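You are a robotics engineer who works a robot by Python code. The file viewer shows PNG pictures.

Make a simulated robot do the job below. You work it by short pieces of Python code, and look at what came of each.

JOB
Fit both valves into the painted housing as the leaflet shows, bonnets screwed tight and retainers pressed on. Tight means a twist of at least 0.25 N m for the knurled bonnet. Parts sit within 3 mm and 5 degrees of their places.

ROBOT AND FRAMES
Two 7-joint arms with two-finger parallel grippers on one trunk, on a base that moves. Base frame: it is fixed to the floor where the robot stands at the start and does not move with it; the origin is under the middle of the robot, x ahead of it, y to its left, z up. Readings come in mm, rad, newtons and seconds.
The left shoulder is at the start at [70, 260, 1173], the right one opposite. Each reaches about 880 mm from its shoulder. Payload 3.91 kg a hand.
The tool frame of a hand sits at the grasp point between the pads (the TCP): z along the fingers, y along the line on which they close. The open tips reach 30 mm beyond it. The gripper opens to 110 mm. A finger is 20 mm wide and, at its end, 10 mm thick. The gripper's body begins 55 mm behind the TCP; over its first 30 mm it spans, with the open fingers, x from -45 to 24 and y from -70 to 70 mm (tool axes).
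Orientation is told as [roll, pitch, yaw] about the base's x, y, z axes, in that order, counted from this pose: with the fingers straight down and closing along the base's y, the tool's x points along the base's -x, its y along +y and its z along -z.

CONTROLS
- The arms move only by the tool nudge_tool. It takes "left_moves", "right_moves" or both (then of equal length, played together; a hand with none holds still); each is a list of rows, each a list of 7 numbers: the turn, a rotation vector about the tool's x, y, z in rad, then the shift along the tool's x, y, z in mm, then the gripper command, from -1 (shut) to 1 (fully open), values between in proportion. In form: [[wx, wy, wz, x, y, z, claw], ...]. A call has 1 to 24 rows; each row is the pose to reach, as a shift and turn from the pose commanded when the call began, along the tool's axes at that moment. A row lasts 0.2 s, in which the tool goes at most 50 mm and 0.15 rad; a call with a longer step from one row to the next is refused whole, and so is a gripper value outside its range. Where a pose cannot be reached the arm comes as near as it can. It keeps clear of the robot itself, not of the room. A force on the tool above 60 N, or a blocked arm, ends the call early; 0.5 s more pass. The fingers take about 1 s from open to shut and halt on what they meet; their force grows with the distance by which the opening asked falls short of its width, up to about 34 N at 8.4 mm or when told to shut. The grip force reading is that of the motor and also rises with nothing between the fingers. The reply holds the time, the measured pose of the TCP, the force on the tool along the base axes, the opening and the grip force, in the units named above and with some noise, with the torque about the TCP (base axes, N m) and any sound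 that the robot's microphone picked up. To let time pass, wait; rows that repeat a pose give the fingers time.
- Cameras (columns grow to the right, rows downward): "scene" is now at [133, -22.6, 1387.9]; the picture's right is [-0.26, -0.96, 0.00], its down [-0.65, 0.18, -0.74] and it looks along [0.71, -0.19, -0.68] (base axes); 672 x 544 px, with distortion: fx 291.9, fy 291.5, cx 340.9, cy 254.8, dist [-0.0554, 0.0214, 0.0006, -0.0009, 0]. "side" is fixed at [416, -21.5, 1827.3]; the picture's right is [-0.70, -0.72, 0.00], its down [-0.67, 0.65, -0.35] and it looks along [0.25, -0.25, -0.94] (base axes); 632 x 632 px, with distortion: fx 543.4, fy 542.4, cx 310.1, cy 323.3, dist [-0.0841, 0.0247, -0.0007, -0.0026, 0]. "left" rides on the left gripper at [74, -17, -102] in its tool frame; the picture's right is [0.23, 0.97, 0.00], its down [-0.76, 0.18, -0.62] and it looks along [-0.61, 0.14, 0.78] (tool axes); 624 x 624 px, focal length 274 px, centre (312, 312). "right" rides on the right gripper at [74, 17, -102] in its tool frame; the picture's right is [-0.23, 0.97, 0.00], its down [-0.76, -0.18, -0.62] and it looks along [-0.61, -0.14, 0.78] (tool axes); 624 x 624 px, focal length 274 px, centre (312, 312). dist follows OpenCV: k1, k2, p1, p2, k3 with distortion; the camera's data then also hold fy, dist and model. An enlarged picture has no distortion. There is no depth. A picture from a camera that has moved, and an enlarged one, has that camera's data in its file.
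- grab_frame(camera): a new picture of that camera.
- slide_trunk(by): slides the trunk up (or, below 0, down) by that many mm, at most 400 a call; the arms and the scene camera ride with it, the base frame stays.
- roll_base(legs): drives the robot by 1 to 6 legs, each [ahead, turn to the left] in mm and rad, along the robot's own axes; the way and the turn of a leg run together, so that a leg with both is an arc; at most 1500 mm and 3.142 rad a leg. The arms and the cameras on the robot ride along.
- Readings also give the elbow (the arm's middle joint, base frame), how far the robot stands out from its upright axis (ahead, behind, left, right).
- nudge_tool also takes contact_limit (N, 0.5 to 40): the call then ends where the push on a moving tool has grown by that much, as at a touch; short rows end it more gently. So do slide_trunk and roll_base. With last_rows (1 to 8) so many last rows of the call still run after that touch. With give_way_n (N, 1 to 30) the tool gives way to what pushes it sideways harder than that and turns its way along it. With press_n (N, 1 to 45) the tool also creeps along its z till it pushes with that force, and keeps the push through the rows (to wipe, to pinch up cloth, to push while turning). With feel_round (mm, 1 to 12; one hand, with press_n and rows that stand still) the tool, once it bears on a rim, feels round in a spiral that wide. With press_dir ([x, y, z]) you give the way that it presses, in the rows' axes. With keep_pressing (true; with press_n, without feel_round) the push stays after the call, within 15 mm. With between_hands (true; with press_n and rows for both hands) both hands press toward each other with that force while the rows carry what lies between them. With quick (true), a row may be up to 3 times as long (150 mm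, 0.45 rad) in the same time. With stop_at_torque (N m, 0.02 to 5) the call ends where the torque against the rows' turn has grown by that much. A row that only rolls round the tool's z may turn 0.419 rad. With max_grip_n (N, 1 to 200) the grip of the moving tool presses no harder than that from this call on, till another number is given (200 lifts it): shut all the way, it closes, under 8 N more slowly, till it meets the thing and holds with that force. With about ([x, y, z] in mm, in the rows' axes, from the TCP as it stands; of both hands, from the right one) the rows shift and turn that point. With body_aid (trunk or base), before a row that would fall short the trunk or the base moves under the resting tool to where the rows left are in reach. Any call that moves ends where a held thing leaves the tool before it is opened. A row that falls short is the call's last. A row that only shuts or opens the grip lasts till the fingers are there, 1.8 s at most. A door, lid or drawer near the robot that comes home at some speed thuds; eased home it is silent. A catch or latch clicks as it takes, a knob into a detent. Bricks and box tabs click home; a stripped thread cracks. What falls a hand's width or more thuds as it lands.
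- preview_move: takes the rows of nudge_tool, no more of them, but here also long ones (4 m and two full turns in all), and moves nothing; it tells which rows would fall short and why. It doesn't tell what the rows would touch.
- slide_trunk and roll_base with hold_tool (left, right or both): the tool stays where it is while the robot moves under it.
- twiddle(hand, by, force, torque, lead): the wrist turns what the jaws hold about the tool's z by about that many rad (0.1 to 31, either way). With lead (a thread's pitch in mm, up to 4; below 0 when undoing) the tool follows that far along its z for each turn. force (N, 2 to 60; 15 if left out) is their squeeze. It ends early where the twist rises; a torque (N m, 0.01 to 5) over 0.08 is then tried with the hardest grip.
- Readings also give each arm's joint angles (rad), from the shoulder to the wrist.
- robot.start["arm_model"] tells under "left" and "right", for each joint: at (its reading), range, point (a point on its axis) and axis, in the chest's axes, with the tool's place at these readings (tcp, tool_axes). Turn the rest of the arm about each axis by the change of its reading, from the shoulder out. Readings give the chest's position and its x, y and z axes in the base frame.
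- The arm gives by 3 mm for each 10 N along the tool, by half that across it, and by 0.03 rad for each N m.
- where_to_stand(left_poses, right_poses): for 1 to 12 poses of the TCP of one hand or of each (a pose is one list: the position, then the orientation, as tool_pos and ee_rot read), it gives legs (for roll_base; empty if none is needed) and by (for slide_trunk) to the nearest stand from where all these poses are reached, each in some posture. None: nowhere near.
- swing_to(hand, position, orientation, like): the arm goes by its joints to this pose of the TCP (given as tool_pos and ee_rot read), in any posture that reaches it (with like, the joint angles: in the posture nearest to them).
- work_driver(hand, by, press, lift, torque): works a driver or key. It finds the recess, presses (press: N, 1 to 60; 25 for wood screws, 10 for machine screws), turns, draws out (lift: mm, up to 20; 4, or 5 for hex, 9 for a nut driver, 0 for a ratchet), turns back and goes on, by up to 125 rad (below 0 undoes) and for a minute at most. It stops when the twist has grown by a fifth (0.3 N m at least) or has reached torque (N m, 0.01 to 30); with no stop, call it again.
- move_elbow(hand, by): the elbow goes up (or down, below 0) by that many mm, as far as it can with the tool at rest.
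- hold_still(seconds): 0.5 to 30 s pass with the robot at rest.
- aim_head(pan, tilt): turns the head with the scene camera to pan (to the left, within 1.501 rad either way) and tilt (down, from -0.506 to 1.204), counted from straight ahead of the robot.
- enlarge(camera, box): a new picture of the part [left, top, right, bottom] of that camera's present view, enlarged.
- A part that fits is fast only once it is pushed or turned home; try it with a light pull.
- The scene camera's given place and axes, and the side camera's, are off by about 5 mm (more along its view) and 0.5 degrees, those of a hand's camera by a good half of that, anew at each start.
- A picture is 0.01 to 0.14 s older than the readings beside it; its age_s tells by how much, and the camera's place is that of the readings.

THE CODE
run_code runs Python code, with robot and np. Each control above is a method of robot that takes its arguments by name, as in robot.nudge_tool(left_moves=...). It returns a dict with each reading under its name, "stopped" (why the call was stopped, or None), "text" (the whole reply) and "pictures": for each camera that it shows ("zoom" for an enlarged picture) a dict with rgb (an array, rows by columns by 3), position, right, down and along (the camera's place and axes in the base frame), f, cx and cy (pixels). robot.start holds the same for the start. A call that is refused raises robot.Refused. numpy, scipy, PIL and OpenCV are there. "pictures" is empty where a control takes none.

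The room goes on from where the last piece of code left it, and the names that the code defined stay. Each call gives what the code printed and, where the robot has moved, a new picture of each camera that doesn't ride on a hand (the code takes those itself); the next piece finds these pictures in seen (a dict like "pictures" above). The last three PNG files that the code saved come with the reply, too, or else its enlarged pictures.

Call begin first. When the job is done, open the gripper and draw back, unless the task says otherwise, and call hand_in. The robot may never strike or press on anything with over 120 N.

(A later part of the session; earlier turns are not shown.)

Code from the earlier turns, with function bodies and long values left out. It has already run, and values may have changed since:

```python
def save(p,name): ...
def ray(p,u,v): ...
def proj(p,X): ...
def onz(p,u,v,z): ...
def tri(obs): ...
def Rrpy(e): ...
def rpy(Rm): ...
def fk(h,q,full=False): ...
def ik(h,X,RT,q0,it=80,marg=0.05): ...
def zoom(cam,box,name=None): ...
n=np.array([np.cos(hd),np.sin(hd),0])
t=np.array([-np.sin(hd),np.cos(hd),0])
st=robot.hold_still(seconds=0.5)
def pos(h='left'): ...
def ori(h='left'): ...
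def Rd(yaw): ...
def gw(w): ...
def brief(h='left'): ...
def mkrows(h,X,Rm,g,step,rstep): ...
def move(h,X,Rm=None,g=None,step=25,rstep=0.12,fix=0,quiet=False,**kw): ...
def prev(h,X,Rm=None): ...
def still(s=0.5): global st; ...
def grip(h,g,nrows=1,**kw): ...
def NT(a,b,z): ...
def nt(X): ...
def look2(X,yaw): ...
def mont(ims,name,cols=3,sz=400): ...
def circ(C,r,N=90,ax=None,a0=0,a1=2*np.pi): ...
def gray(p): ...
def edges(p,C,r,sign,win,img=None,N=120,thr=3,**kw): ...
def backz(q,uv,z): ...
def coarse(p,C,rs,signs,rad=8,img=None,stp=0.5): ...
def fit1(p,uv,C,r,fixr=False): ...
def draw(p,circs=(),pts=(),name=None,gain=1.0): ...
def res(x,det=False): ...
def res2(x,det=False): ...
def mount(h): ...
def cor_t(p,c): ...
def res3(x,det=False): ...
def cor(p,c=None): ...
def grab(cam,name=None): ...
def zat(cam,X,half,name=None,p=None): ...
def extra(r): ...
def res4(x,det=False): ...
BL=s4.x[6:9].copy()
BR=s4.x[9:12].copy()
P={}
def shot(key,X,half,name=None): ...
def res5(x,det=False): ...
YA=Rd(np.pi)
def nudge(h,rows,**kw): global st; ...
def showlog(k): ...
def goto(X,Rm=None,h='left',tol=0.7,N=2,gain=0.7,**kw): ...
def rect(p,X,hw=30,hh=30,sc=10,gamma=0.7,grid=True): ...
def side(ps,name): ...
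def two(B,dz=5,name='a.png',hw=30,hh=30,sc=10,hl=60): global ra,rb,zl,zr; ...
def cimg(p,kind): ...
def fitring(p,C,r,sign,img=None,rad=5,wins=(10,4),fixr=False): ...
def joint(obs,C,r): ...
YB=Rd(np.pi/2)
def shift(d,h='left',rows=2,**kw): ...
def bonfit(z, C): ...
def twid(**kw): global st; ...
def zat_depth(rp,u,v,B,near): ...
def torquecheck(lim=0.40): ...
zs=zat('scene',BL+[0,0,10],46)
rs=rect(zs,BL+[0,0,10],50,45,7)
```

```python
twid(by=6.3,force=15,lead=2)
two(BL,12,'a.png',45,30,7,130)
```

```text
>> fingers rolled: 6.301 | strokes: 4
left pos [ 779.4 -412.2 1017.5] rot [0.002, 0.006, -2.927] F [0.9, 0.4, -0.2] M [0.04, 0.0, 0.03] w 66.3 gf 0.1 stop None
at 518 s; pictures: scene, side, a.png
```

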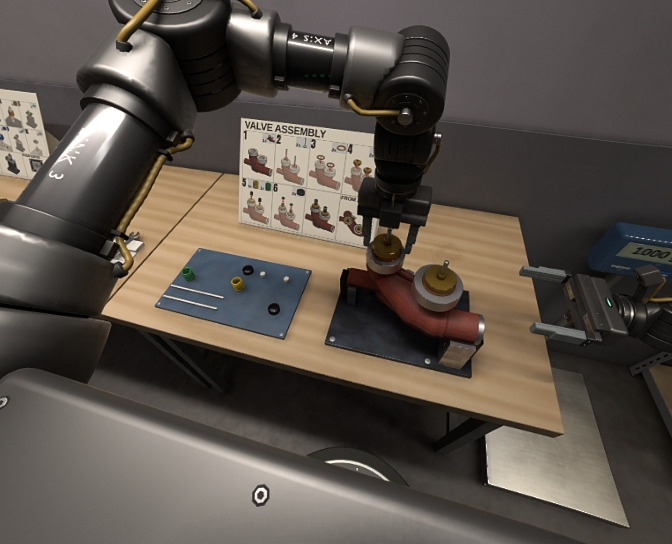

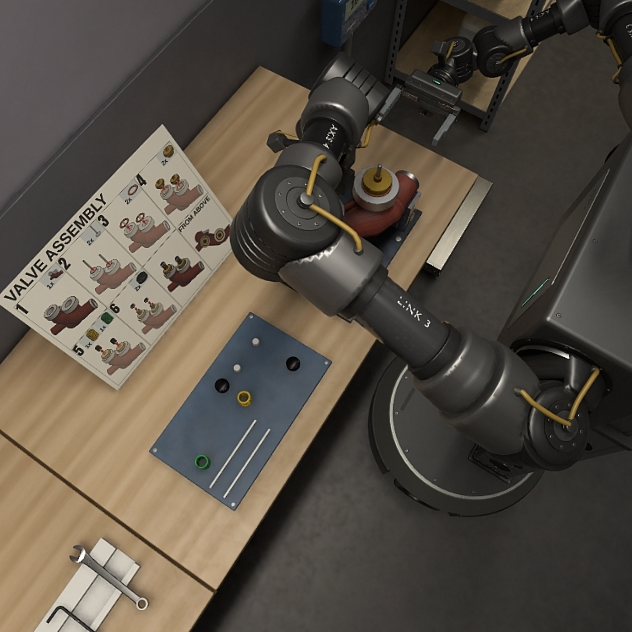

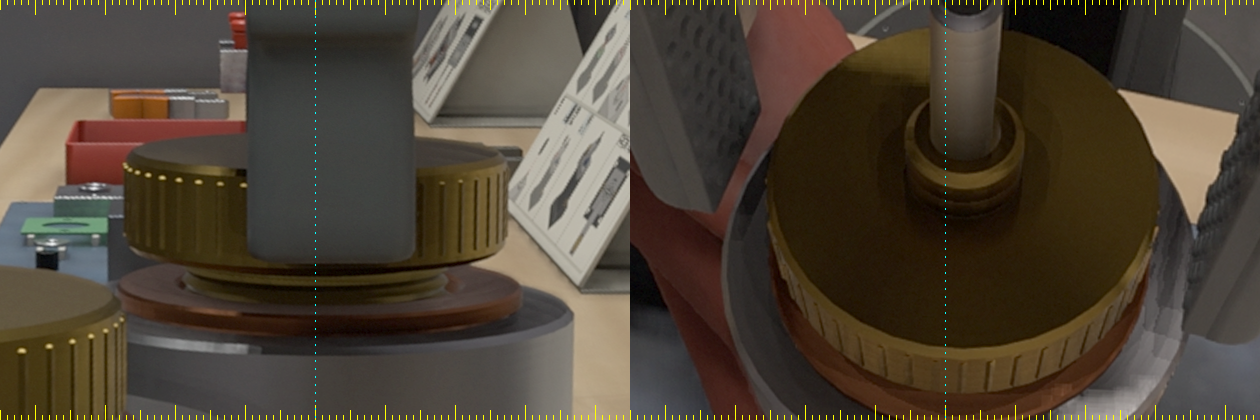

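```python
shift([0,0,0.8])
twid(by=12.6,force=15,lead=2)
two(BL,12,'a.png',45,30,7,130)
if not st['stopped']:
    twid(by=12.6,force=15,lead=2,torque=0.45)
    two(BL,12,'b.png',45,30,7,130)
```

```text
left pos [ 779.4 -413.2 1018.7] rot [0.002, 0.006, -2.927] F [-0.7, 0.1, 0.3] M [-0.01, 0.03, -0.01] w 66.3 gf 0.0 stop None
  >> fingers rolled: 12.601 | strokes: 6
left pos [ 779.6 -412.7 1014. ] rot [0.002, 0.004, -2.963] F [-0.1, 0.7, 0.4] M [-0.03, -0.02, -0.01] w 66.3 gf 0.1 stop None
  >> fingers rolled: 3.927 | strokes: 4 | stopped: the twist at the wrist rose to the torque asked for
left pos [ 778.5 -412.5 1011.6] rot [0.006, 0.004, -2.741] F [0.3, 0.3, -0.4] M [0.03, 0.0, 0.02] w 66.4 gf 0.0 stop the twist at the wrist rose to the torque asked for
at 590 s; pictures: scene, side, a.png, b.png
```

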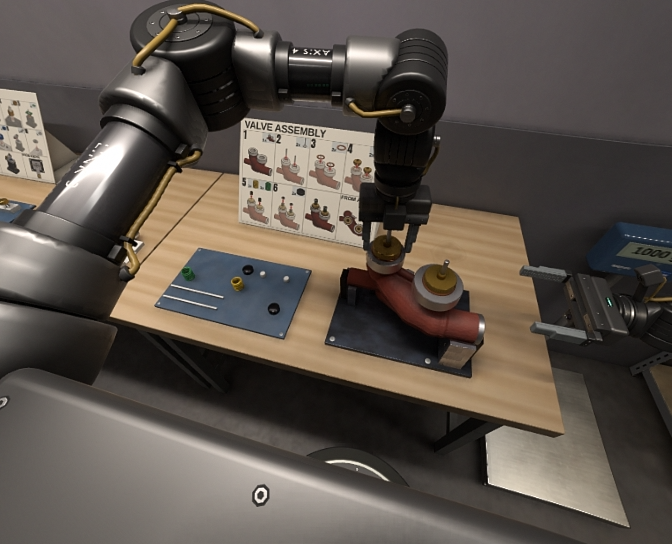

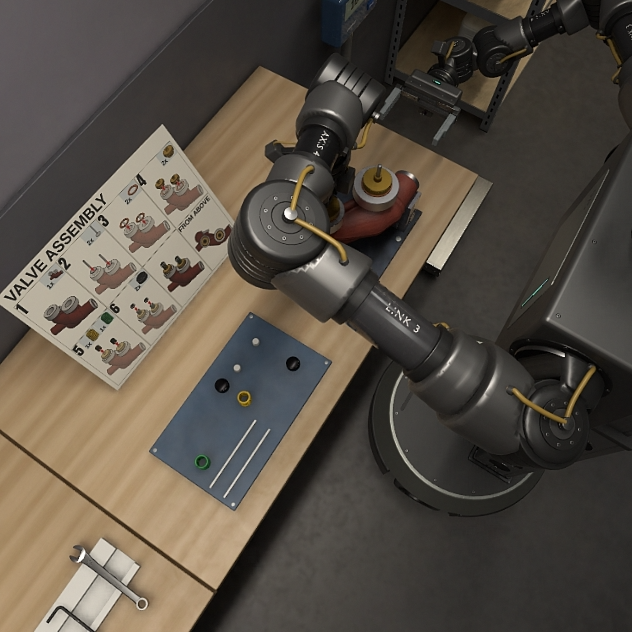

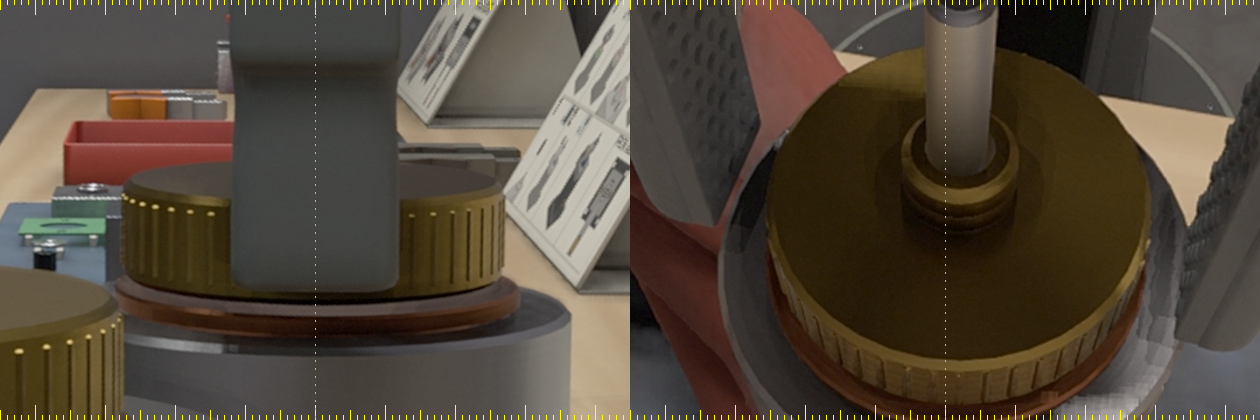

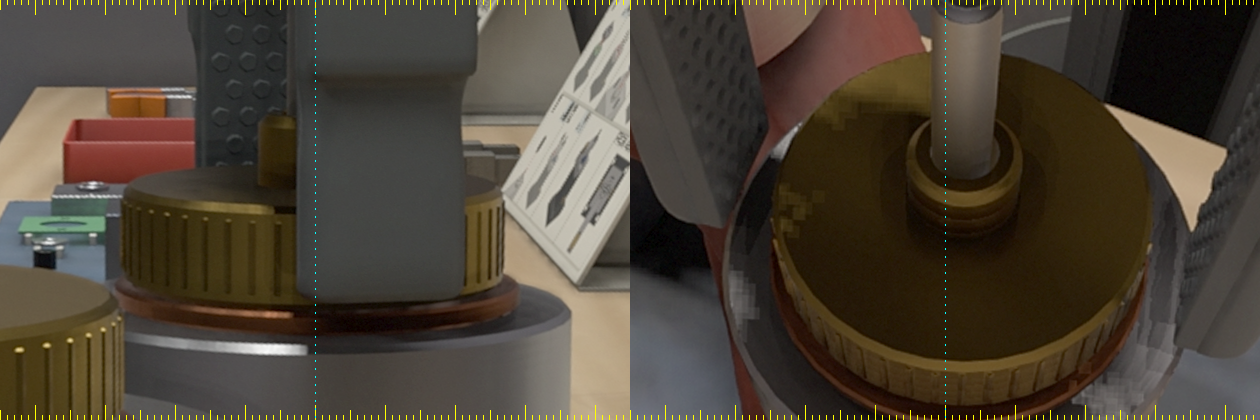

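```python
torquecheck()
move('left',pos()+[0,0,85],None,step=10,contact_limit=5)
ye=P['yel'].copy()
goto([ye[0],ye[1],1095],YA,step=25,N=0)
goto([ye[0],ye[1],885],YA,step=15,contact_limit=4,g=gw(50)); still()
sa=zat('left',ye,70)
goto([ye[0],ye[1],885],YB,step=15,contact_limit=4); still()
sb=zat('left',ye,70)
mont([sa,sb],'a.png',2,624)
zs=zat('scene',ye,46); rs=rect(zs,onz(cor(zs),336,272,805),40,40,8); side([rs],'b.png')
zoom('side',[75,225,215,375],'c.png');
```

```text
left pos [ 778.5 -412.2 1011.5] rot [0.006, 0.004, -2.741] F [-0.3, 0.2, 0.0] M [0.08, -0.01, 0.0] w 52.2 gf 34.2 stop None
0 0.18 -0.002 [-0.9, 1.8, 0.7]
1 0.4 -0.005 [-1.0, 1.3, 0.4]
held 0.37
left pos [ 779.7 -412.9 1013.2] rot [0.004, 0.007, -2.762] F [-0.5, 0.3, 0.3] M [0.01, 0.01, -0.02] w 72.1 gf 0.1 stop None
left pos [ 778.3 -411.8 1097.1] rot [0.005, 0.006, -2.764] F [0.4, -0.3, 0.1] M [0.02, 0.01, -0.01] w 72.1 gf 0.1 stop None
left pos [ 661.9  -86.4 1094.4] rot [0.001, 0.0, -2.909] F [0.3, 0.6, 0.9] M [0.01, -0.02, 0.02] w 72.1 gf 0.0 stop None
left pos [661.5 -88.2 884.3] rot [0.001, 0.0, -2.909] F [-0.1, 0.7, -0.4] M [0.0, 0.0, 0.04] w 50.2 gf 0.0 stop None
left pos [662.4 -87.1 885.8] rot [0.003, -0.002, 1.798] F [0.7, -0.1, -0.5] M [-0.03, -0.02, -0.01] w 50.2 gf 0.0 stop None
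at 619 s; pictures: scene, side, a.png, b.png, c.png
```

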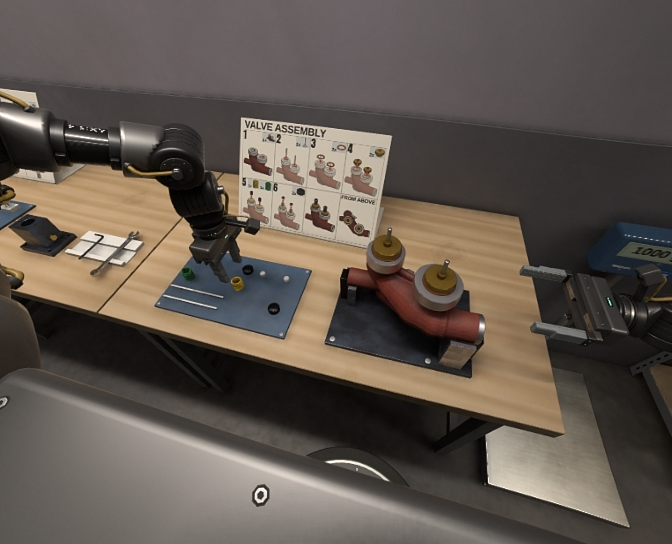

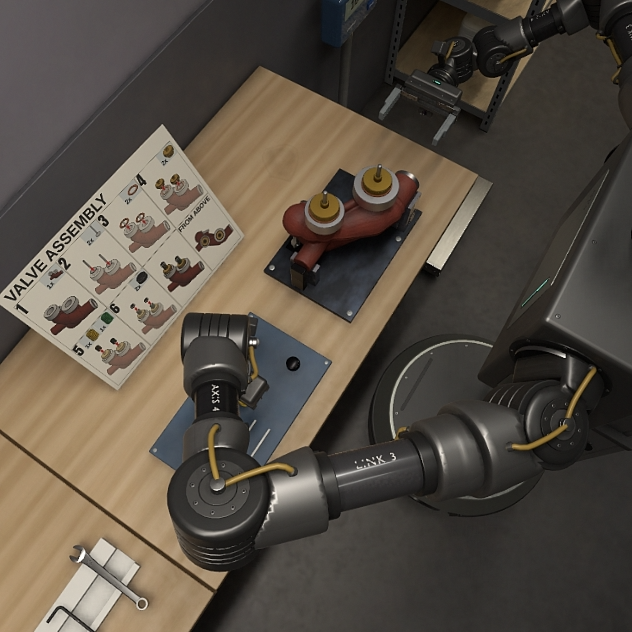

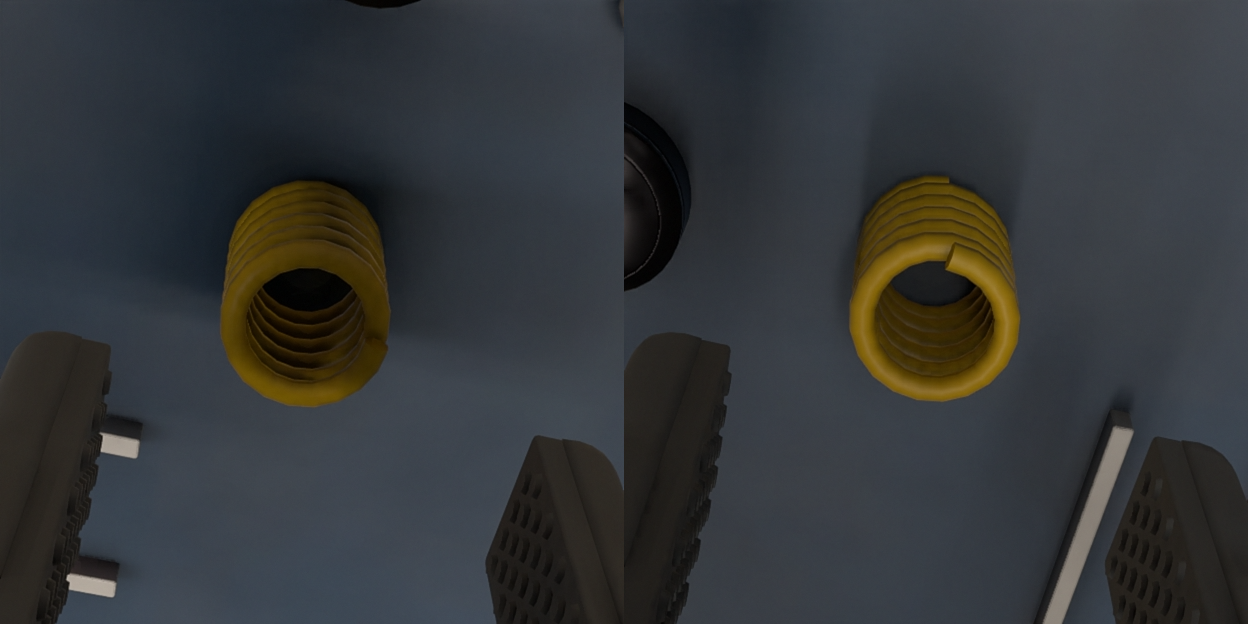

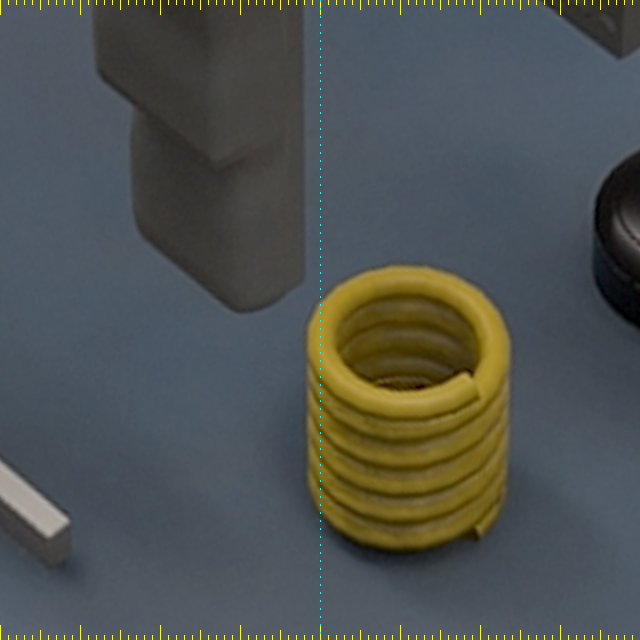

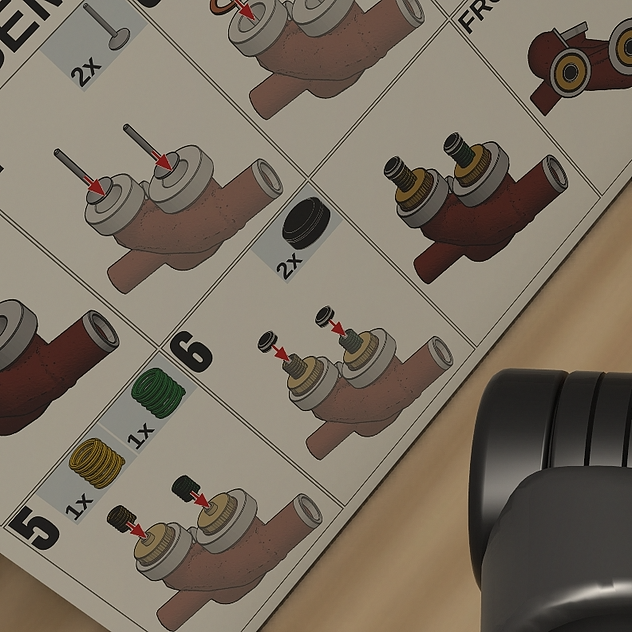

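```python
qa,qb=cor(sa),cor(sb)
X,e=tri([(qa,305,324),(qb,934-624,319)]); print(X,e,np.linalg.norm(onz(qa,221,324,X[2])-onz(qa,389,324,X[2])))
ye=X
goto([ye[0],ye[1],885],YA,step=15,contact_limit=4,g=gw(44))
goto([ye[0],ye[1],827],None,step=8,contact_limit=3); still()
z=zat('left',ye,90); draw(z,[(ye,12.6)],name='a.png')
```

```text
[661.66 -87.12 816.13] [0.72, 0.72] 24.606895133684365
left pos [662.  -87.7 885.2] rot [-0.001, 0.002, -2.914] F [-0.3, -0.1, -0.3] M [0.0, -0.01, -0.02] w 44.0 gf 0.1 stop None
left pos [662.1 -88.5 827.8] rot [-0.001, 0.002, -2.914] F [0.1, -0.4, 0.7] M [0.01, 0.0, 0.01] w 44.0 gf 0.0 stop None
at 627 s; pictures: scene, side, a.png
```

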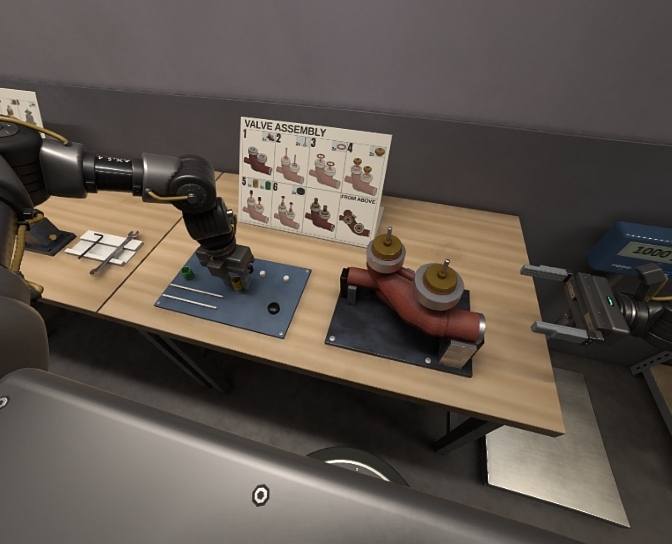

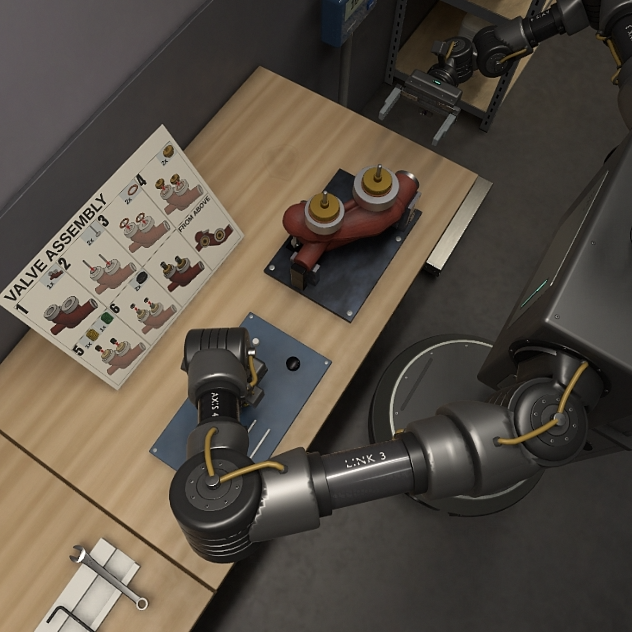

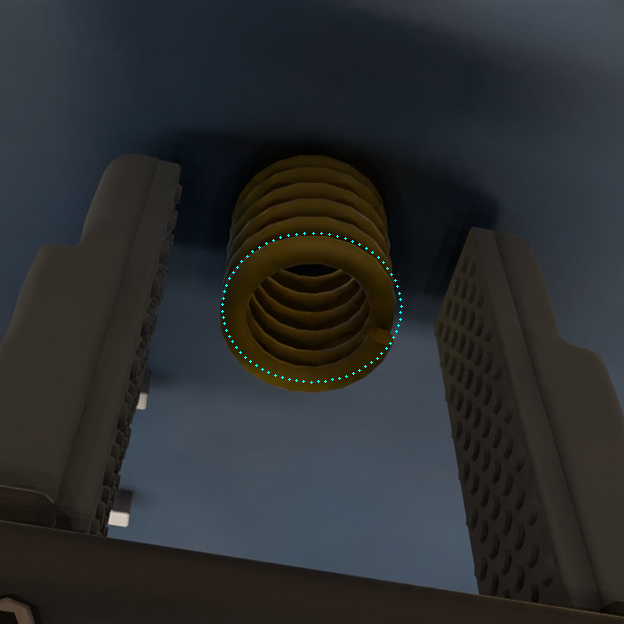

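```python
grip('left',-1,max_grip_n=10); still(); brief()
zgrip=pos()[2]
move('left',pos()+[0,0,40],None,step=5); still(); brief()
assert 20<st['left_gripper_width']<28
goto([pos()[0],pos()[1],1105],YA,step=20,N=0)
goto([BL[0]-0.5,BL[1],1105],YA,step=20)
goto([BL[0]-0.5,BL[1],1080],YA,step=8,contact_limit=2.5); still()
two(BL+[0,0,62],0,'a.png',30,40,9,110)
zs=zat('scene',BL+[0,0,45],46); rs=rect(zs,BL+[0,0,45],40,55,7); side([rs],'b.png')
```

```text
left pos [663.2 -88.3 826.8] rot [-0.001, 0.0, -2.914] F [0.5, -0.4, -0.7] M [-0.01, 0.01, -0.01] w 25.2 gf 6.4 stop None
left pos [663.2 -88.2 826.9] rot [-0.001, 0.0, -2.912] F [-0.3, -0.2, -0.1] M [-0.02, -0.01, 0.0] w 25.2 gf 7.1 stop None
left pos [660.9 -87.5 867. ] rot [-0.003, 0.0, -2.912] F [-0.5, -0.6, -1.0] M [0.04, 0.02, -0.05] w 25.2 gf 6.8 stop None
left pos [660.9 -87.5 866.8] rot [-0.001, 0.0, -2.912] F [-0.3, 0.6, -0.5] M [0.02, 0.0, 0.0] w 25.2 gf 7.7 stop None
left pos [ 662.5  -86.  1105.3] rot [0.0, 0.003, -2.912] F [1.2, 0.8, 0.6] M [-0.01, 0.02, -0.01] w 25.2 gf 7.2 stop None
left pos [ 779.4 -416.1 1106.1] rot [0.0, 0.003, -2.912] F [-0.4, 0.6, -0.5] M [-0.01, -0.03, -0.03] w 25.2 gf 7.5 stop None
left pos [ 779.  -413.8 1079. ] rot [-0.001, 0.003, -2.912] F [-0.5, -0.3, 0.7] M [-0.01, -0.01, -0.01] w 25.2 gf 6.9 stop None
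at 643 s; pictures: scene, side, a.png, b.png
```

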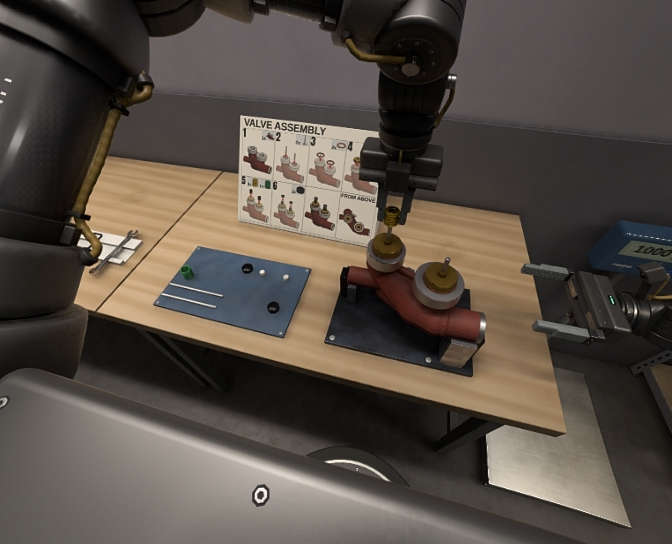

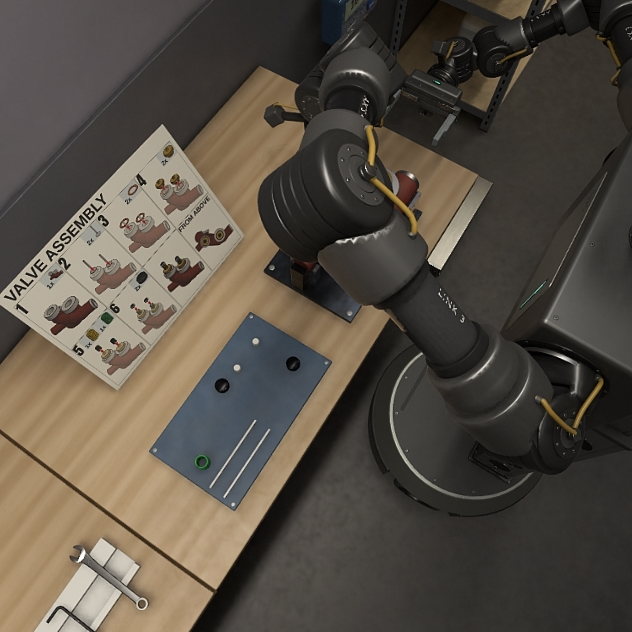

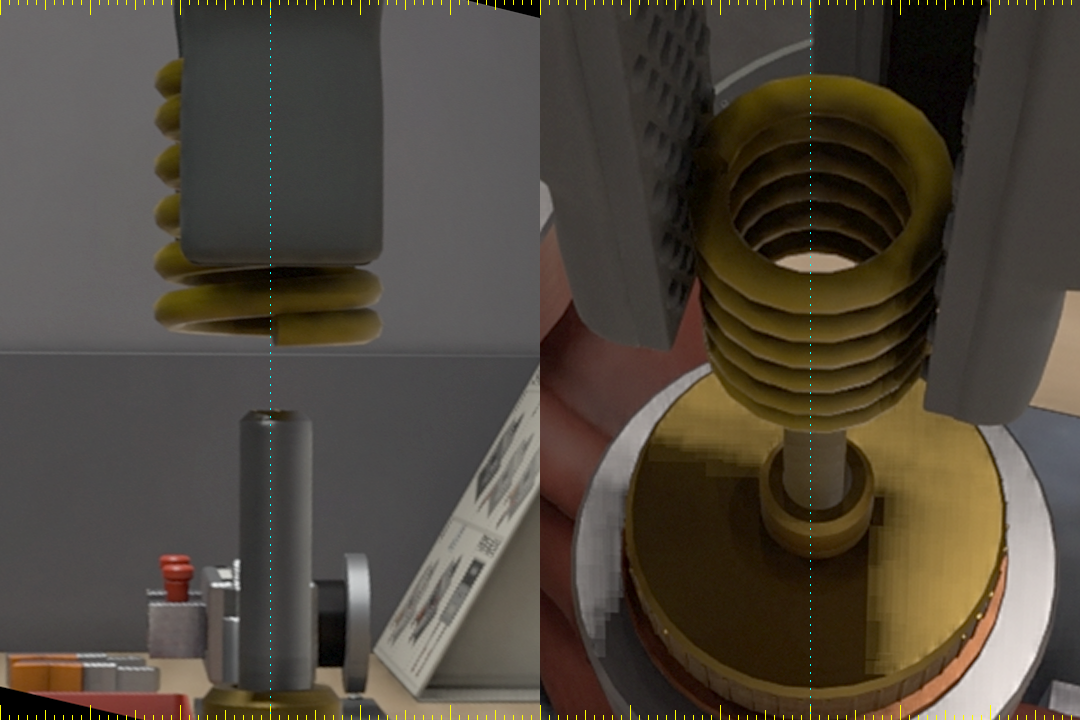

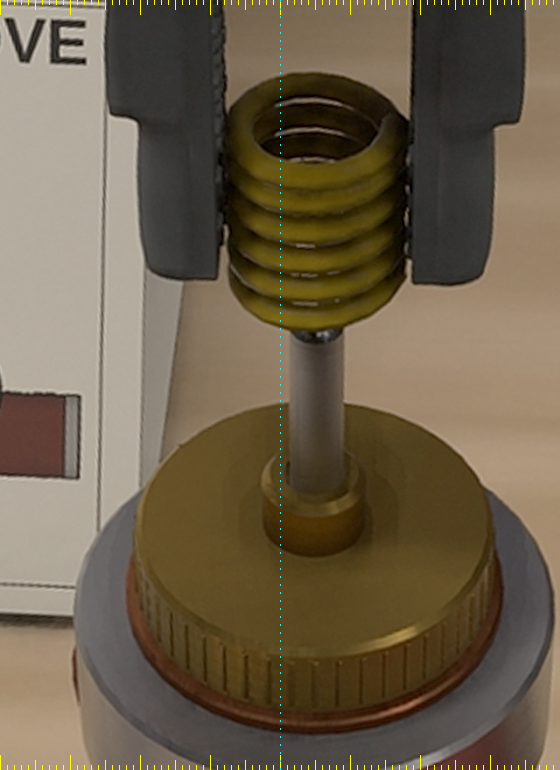

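```python
move('left',pos()+0.4*n+[0,0,-34],None,step=3,contact_limit=2.5); still(); brief()
two(BL+[0,0,32],0,'a.png',30,30,9,110)
zs=zat('scene',BL+[0,0,30],46); rs=rect(zs,BL+[0,0,30],40,40,8); side([rs],'b.png')
```

```text
left pos [ 779.2 -413.7 1044.9] rot [-0.001, 0.002, -2.912] F [0.4, 0.3, -0.3] M [-0.01, 0.0, 0.01] w 25.2 gf 6.7 stop None
left pos [ 779.2 -413.8 1045. ] rot [-0.001, 0.003, -2.912] F [0.6, -1.0, 0.6] M [0.01, 0.01, -0.01] w 25.2 gf 7.1 stop None
at 647 s; pictures: scene, side, a.png, b.png
```

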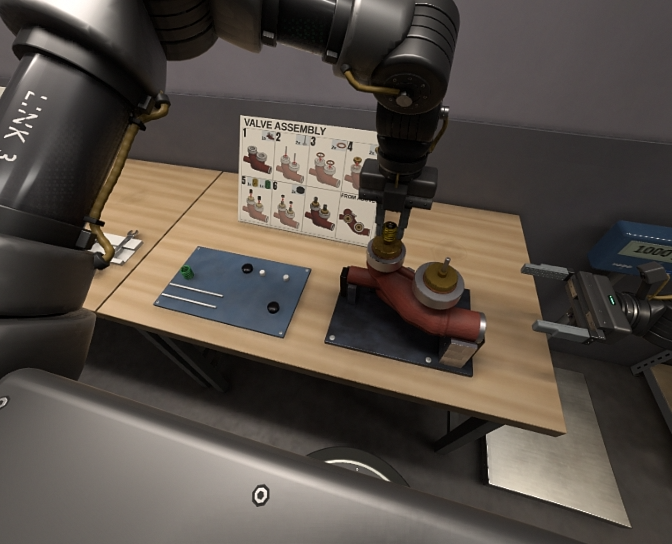

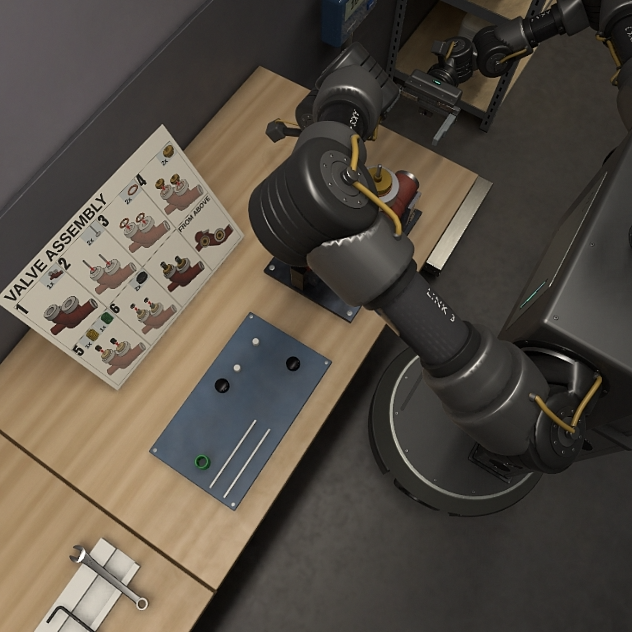

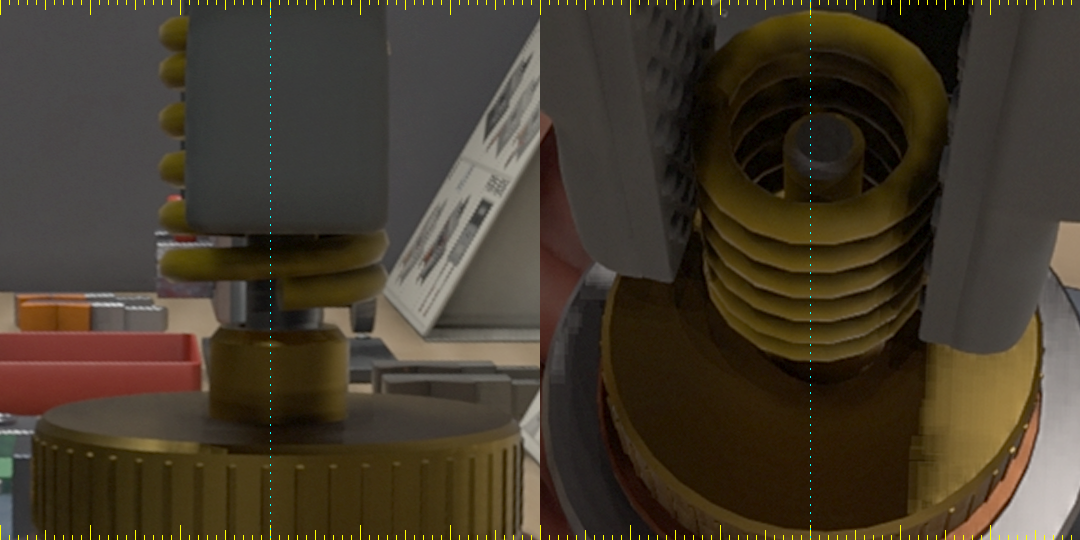

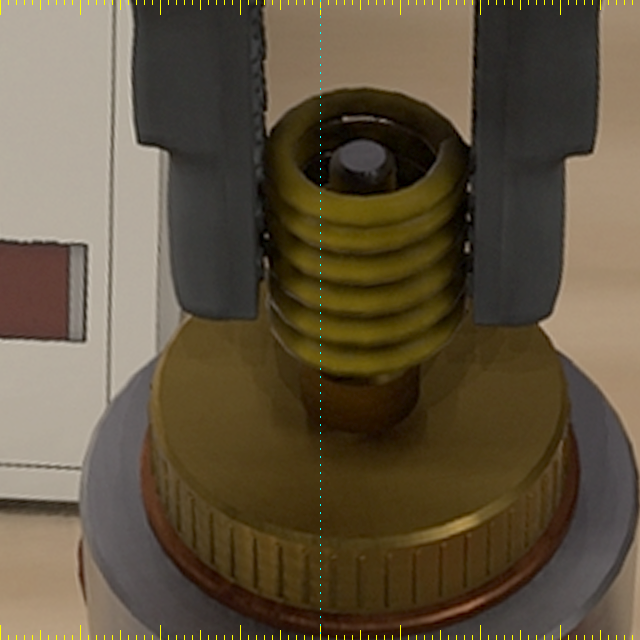

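```python
move('left',pos()+0.5*n+0.3*t+[0,0,-1.5],None,step=1,contact_limit=2.5)
if not st['stopped']: move('left',pos()+[0,0,-16],None,step=1,contact_limit=2.5)
still(); brief()
two(BL+[0,0,32],0,'a.png',30,30,9,110)
```

```text
left pos [ 780.1 -413.2 1043.3] rot [0.0, 0.003, -2.912] F [-0.8, 0.7, 0.5] M [-0.04, 0.02, 0.02] w 25.2 gf 7.3 stop None
  >> stopped in row 15 (left hand): the force on the tool changed by as much as was asked; the commanded pose now lies on the row's line, as far along as the tool got
left pos [ 779.5 -413.7 1031.7] rot [-0.001, 0.002, -2.912] F [0.4, -0.2, 0.1] M [-0.02, 0.04, -0.01] w 25.2 gf 7.0 stop stopped in row 15 (left hand): the force on the tool changed by as much as was asked; the commanded pose now lies on the row's line, as far along as the tool got
left pos [ 779.5 -413.7 1031.7] rot [-0.001, 0.002, -2.912] F [-0.3, 0.3, 0.8] M [0.0, 0.01, 0.03] w 25.2 gf 7.0 stop None
at 651 s; pictures: scene, side, a.png
```

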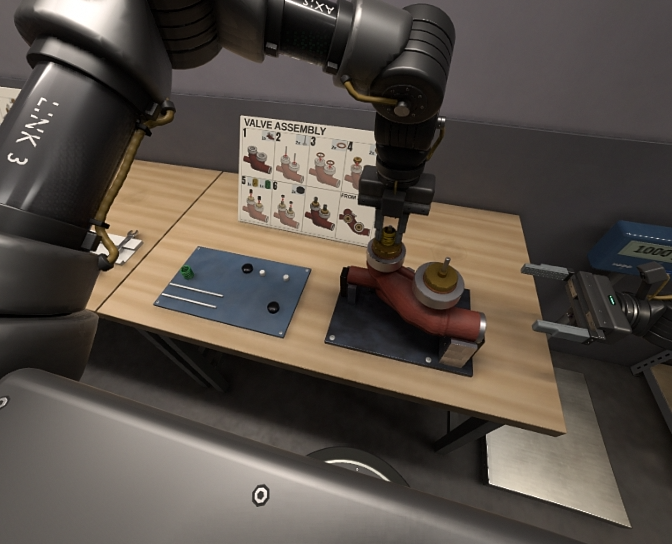

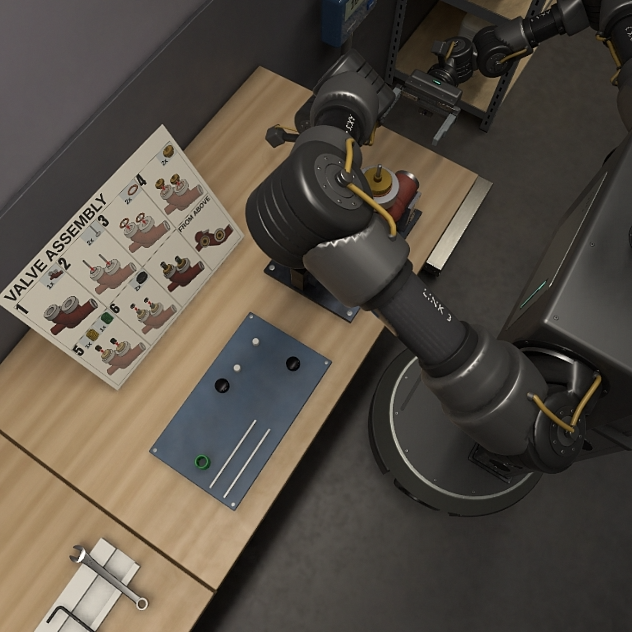

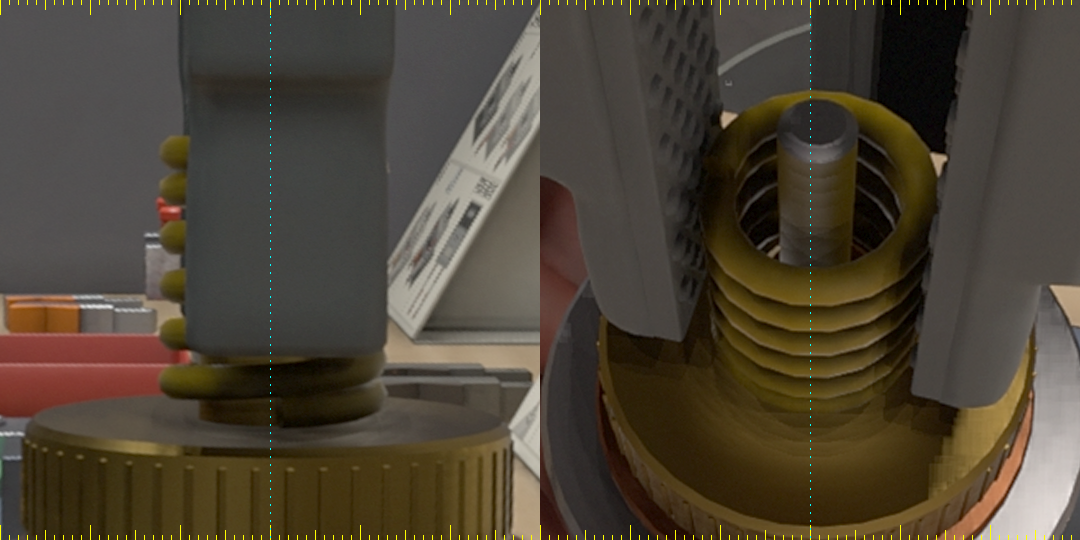

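```python
grip('left',gw(44),nrows=3)
move('left',pos()+[0,0,65],None,step=10,contact_limit=4); still()
two(BL+[0,0,36],0,'a.png',30,35,9,80)
gr=P['grn'].copy()+2.5*t; gr[2]=816.3
goto([gr[0],gr[1],1050],YA,step=25,N=0) if False else None
goto(NT(640,-300,1095),YA,step=25,N=0)
goto([gr[0],gr[1],960],YA,step=25,N=0)
goto([gr[0],gr[1],885],YA,step=15,contact_limit=4); still()
z=zat('left',gr,70)
c,r,uv=fitring(z,gr,12.4,-1,cimg(z,'green')); print(c,r,len(uv))
draw(z,[(gr,12.4)],uv,name='b.png')
```

```text
left pos [ 780.8 -414.  1031.2] rot [-0.001, 0.002, -2.912] F [-0.8, 0.0, -0.3] M [-0.04, -0.01, 0.01] w 44.3 gf 0.0 stop None
left pos [ 780.1 -412.9 1097.3] rot [-0.001, 0.003, -2.912] F [-1.4, -0.4, 1.3] M [0.01, 0.02, 0.0] w 44.3 gf 0.1 stop None
left pos [ 689.9 -146.1 1095.4] rot [0.0, 0.002, -2.914] F [0.0, 0.5, -0.2] M [-0.01, 0.01, 0.04] w 44.3 gf 0.0 stop None
left pos [629.5  48.5 958.1] rot [0.0, 0.002, -2.912] F [0.1, 0.5, 0.8] M [-0.01, 0.04, 0.01] w 44.3 gf 0.1 stop None
left pos [627.   49.8 885.1] rot [-0.001, 0.002, -2.912] F [0.0, -0.6, 0.5] M [0.01, 0.0, -0.02] w 44.3 gf 0.0 stop None
[625.41  49.35 816.3 ] 12.178118809788609 119
at 667 s; pictures: scene, side, a.png, b.png
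```

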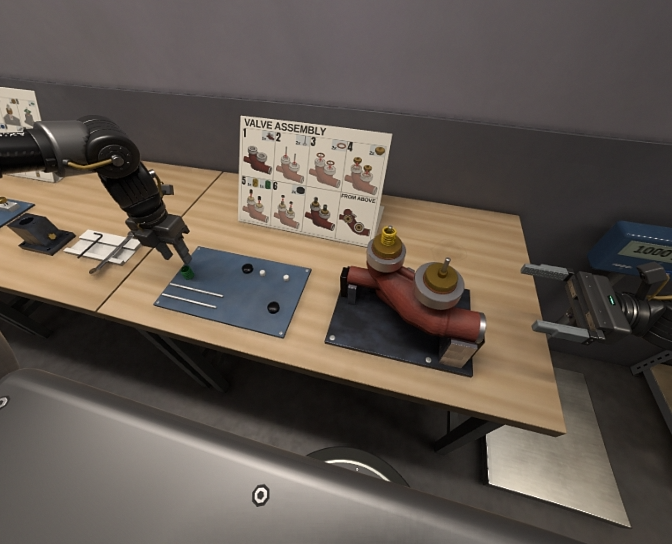

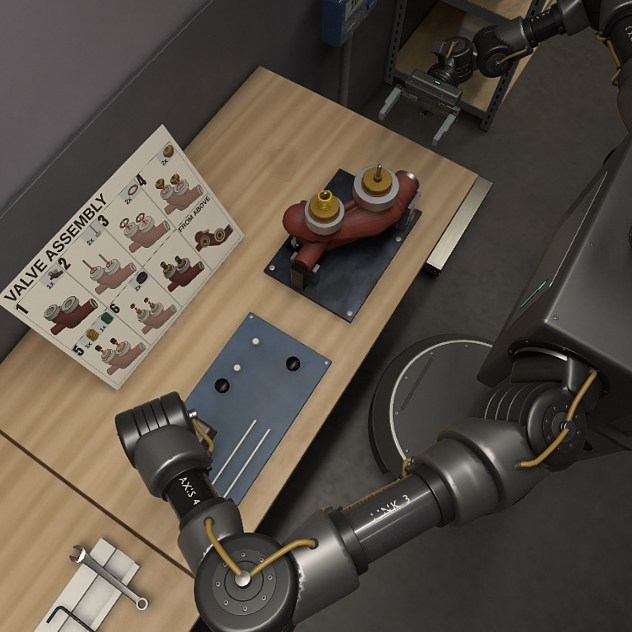

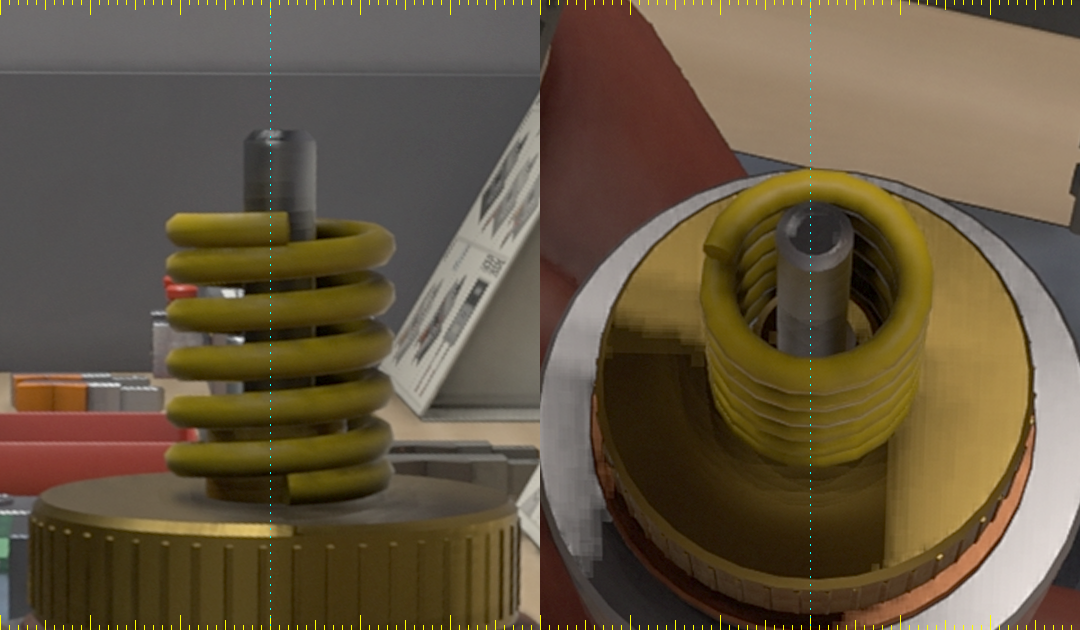

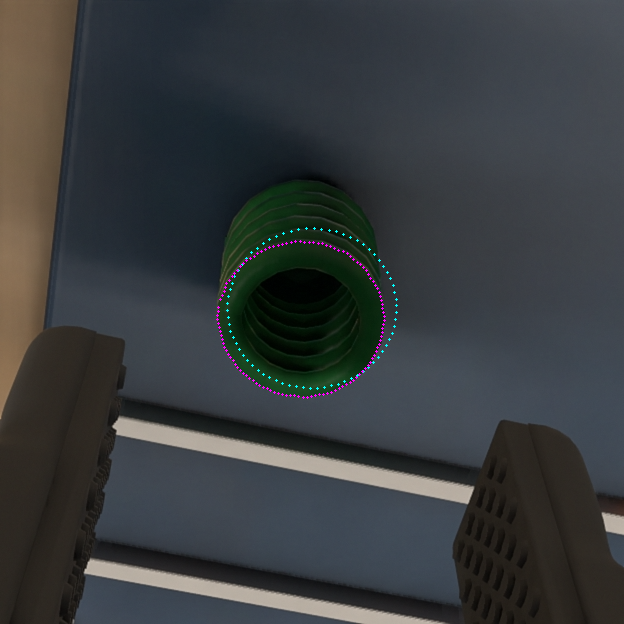

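```python
gr=c.copy()
goto([gr[0],gr[1],827],None,step=8,contact_limit=3); still()
z=zat('left',gr,90); c,r,uv=fitring(z,gr,12.4,-1,cimg(z,'green')); print(c,r,len(uv),nt(c-pos())); draw(z,[(gr,12.4)],uv,name='a.png')
```

```text
left pos [626.1  49.6 828.5] rot [-0.001, 0.002, -2.914] F [-0.1, 0.3, 0.3] M [-0.02, -0.02, -0.01] w 44.3 gf 0.1 stop None
[625.91  49.24 816.3 ] 12.12269296782992 119 [ -0.29  -0.4  -12.2 ]
at 671 s; pictures: scene, side, a.png
```

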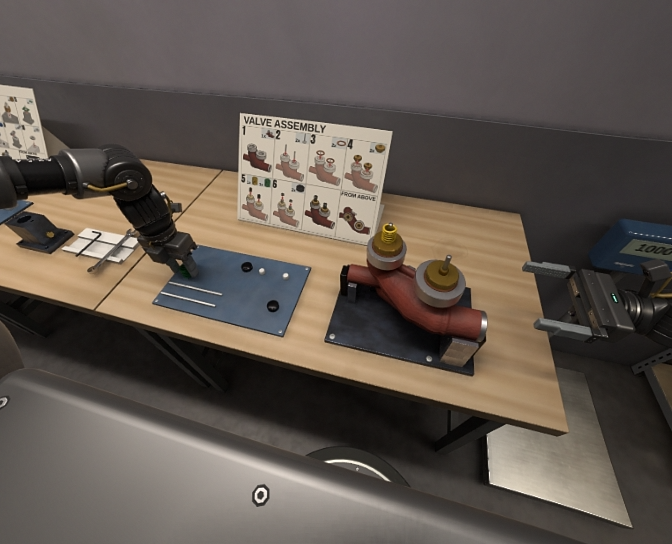

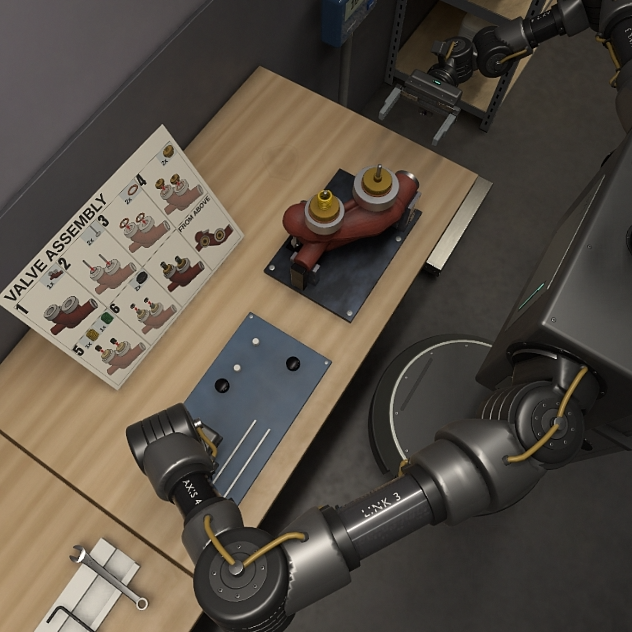

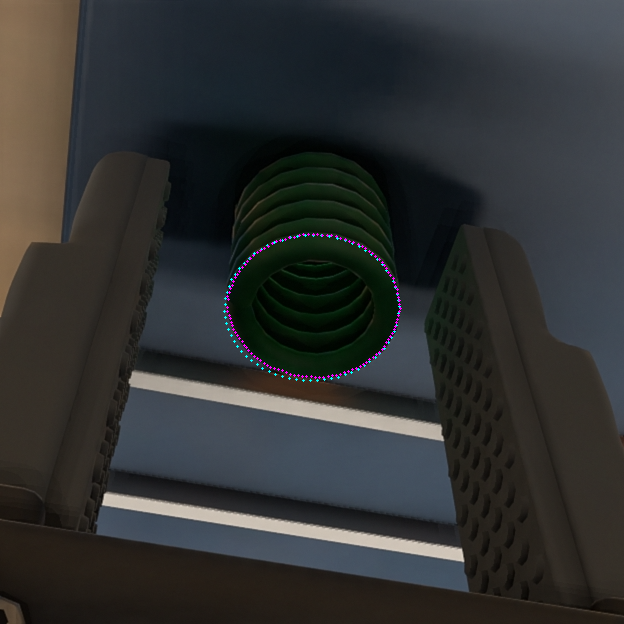

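```python
grip('left',-1,max_grip_n=10); still(); brief()
zgrip=pos()[2]
move('left',pos()+[0,0,40],None,step=5); still(); brief()
assert 20<st['left_gripper_width']<28
goto([pos()[0],pos()[1],980],YA,step=20,N=0)
goto(NT(630,-280,1110),YA,step=20,N=0)
goto([BR[0],BR[1],1110],YA,step=20)
goto([BR[0],BR[1],1081],YA,step=8,contact_limit=2.5); still()
two(BR+[0,0,62],0,'a.png',30,40,9,110)
zs=zat('scene',BR+[0,0,45],46); rs=rect(zs,BR+[0,0,45],40,55,7); side([rs],'b.png')
```

```text
left pos [623.9  49.  828.1] rot [-0.001, 0.002, -2.914] F [-0.2, -0.4, 0.4] M [0.01, -0.01, -0.01] w 25.1 gf 7.3 stop None
left pos [623.8  49.1 828.1] rot [-0.001, 0.002, -2.914] F [0.0, -0.2, -0.3] M [-0.01, 0.0, 0.04] w 25.1 gf 5.8 stop None
left pos [626.5  50.  867.6] rot [-0.001, 0.002, -2.914] F [-0.3, 0.4, -0.6] M [-0.01, -0.03, -0.01] w 25.1 gf 7.2 stop None
left pos [626.3  50.1 867.3] rot [-0.001, 0.002, -2.912] F [0.1, -0.2, -0.2] M [0.02, 0.01, -0.02] w 25.1 gf 6.7 stop None
left pos [625.2  51.7 979.6] rot [0.0, 0.002, -2.912] F [-0.1, -0.2, -0.4] M [0.02, -0.02, 0.0] w 25.1 gf 6.6 stop None
left pos [ 675.3 -131.4 1112.6] rot [-0.001, 0.002, -2.912] F [0.0, 0.0, -0.7] M [0.04, -0.01, 0.02] w 25.1 gf 7.0 stop None
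left pos [ 750.9 -522.3 1111.3] rot [0.006, 0.004, -2.916] F [0.6, 0.2, -0.9] M [0.01, -0.02, 0.01] w 25.1 gf 7.0 stop None
left pos [ 751.9 -522.1 1079.9] rot [0.006, 0.004, -2.914] F [-0.4, -1.5, -0.3] M [-0.03, 0.02, -0.01] w 25.1 gf 7.0 stop None
at 690 s; pictures: scene, side, a.png, b.png
```

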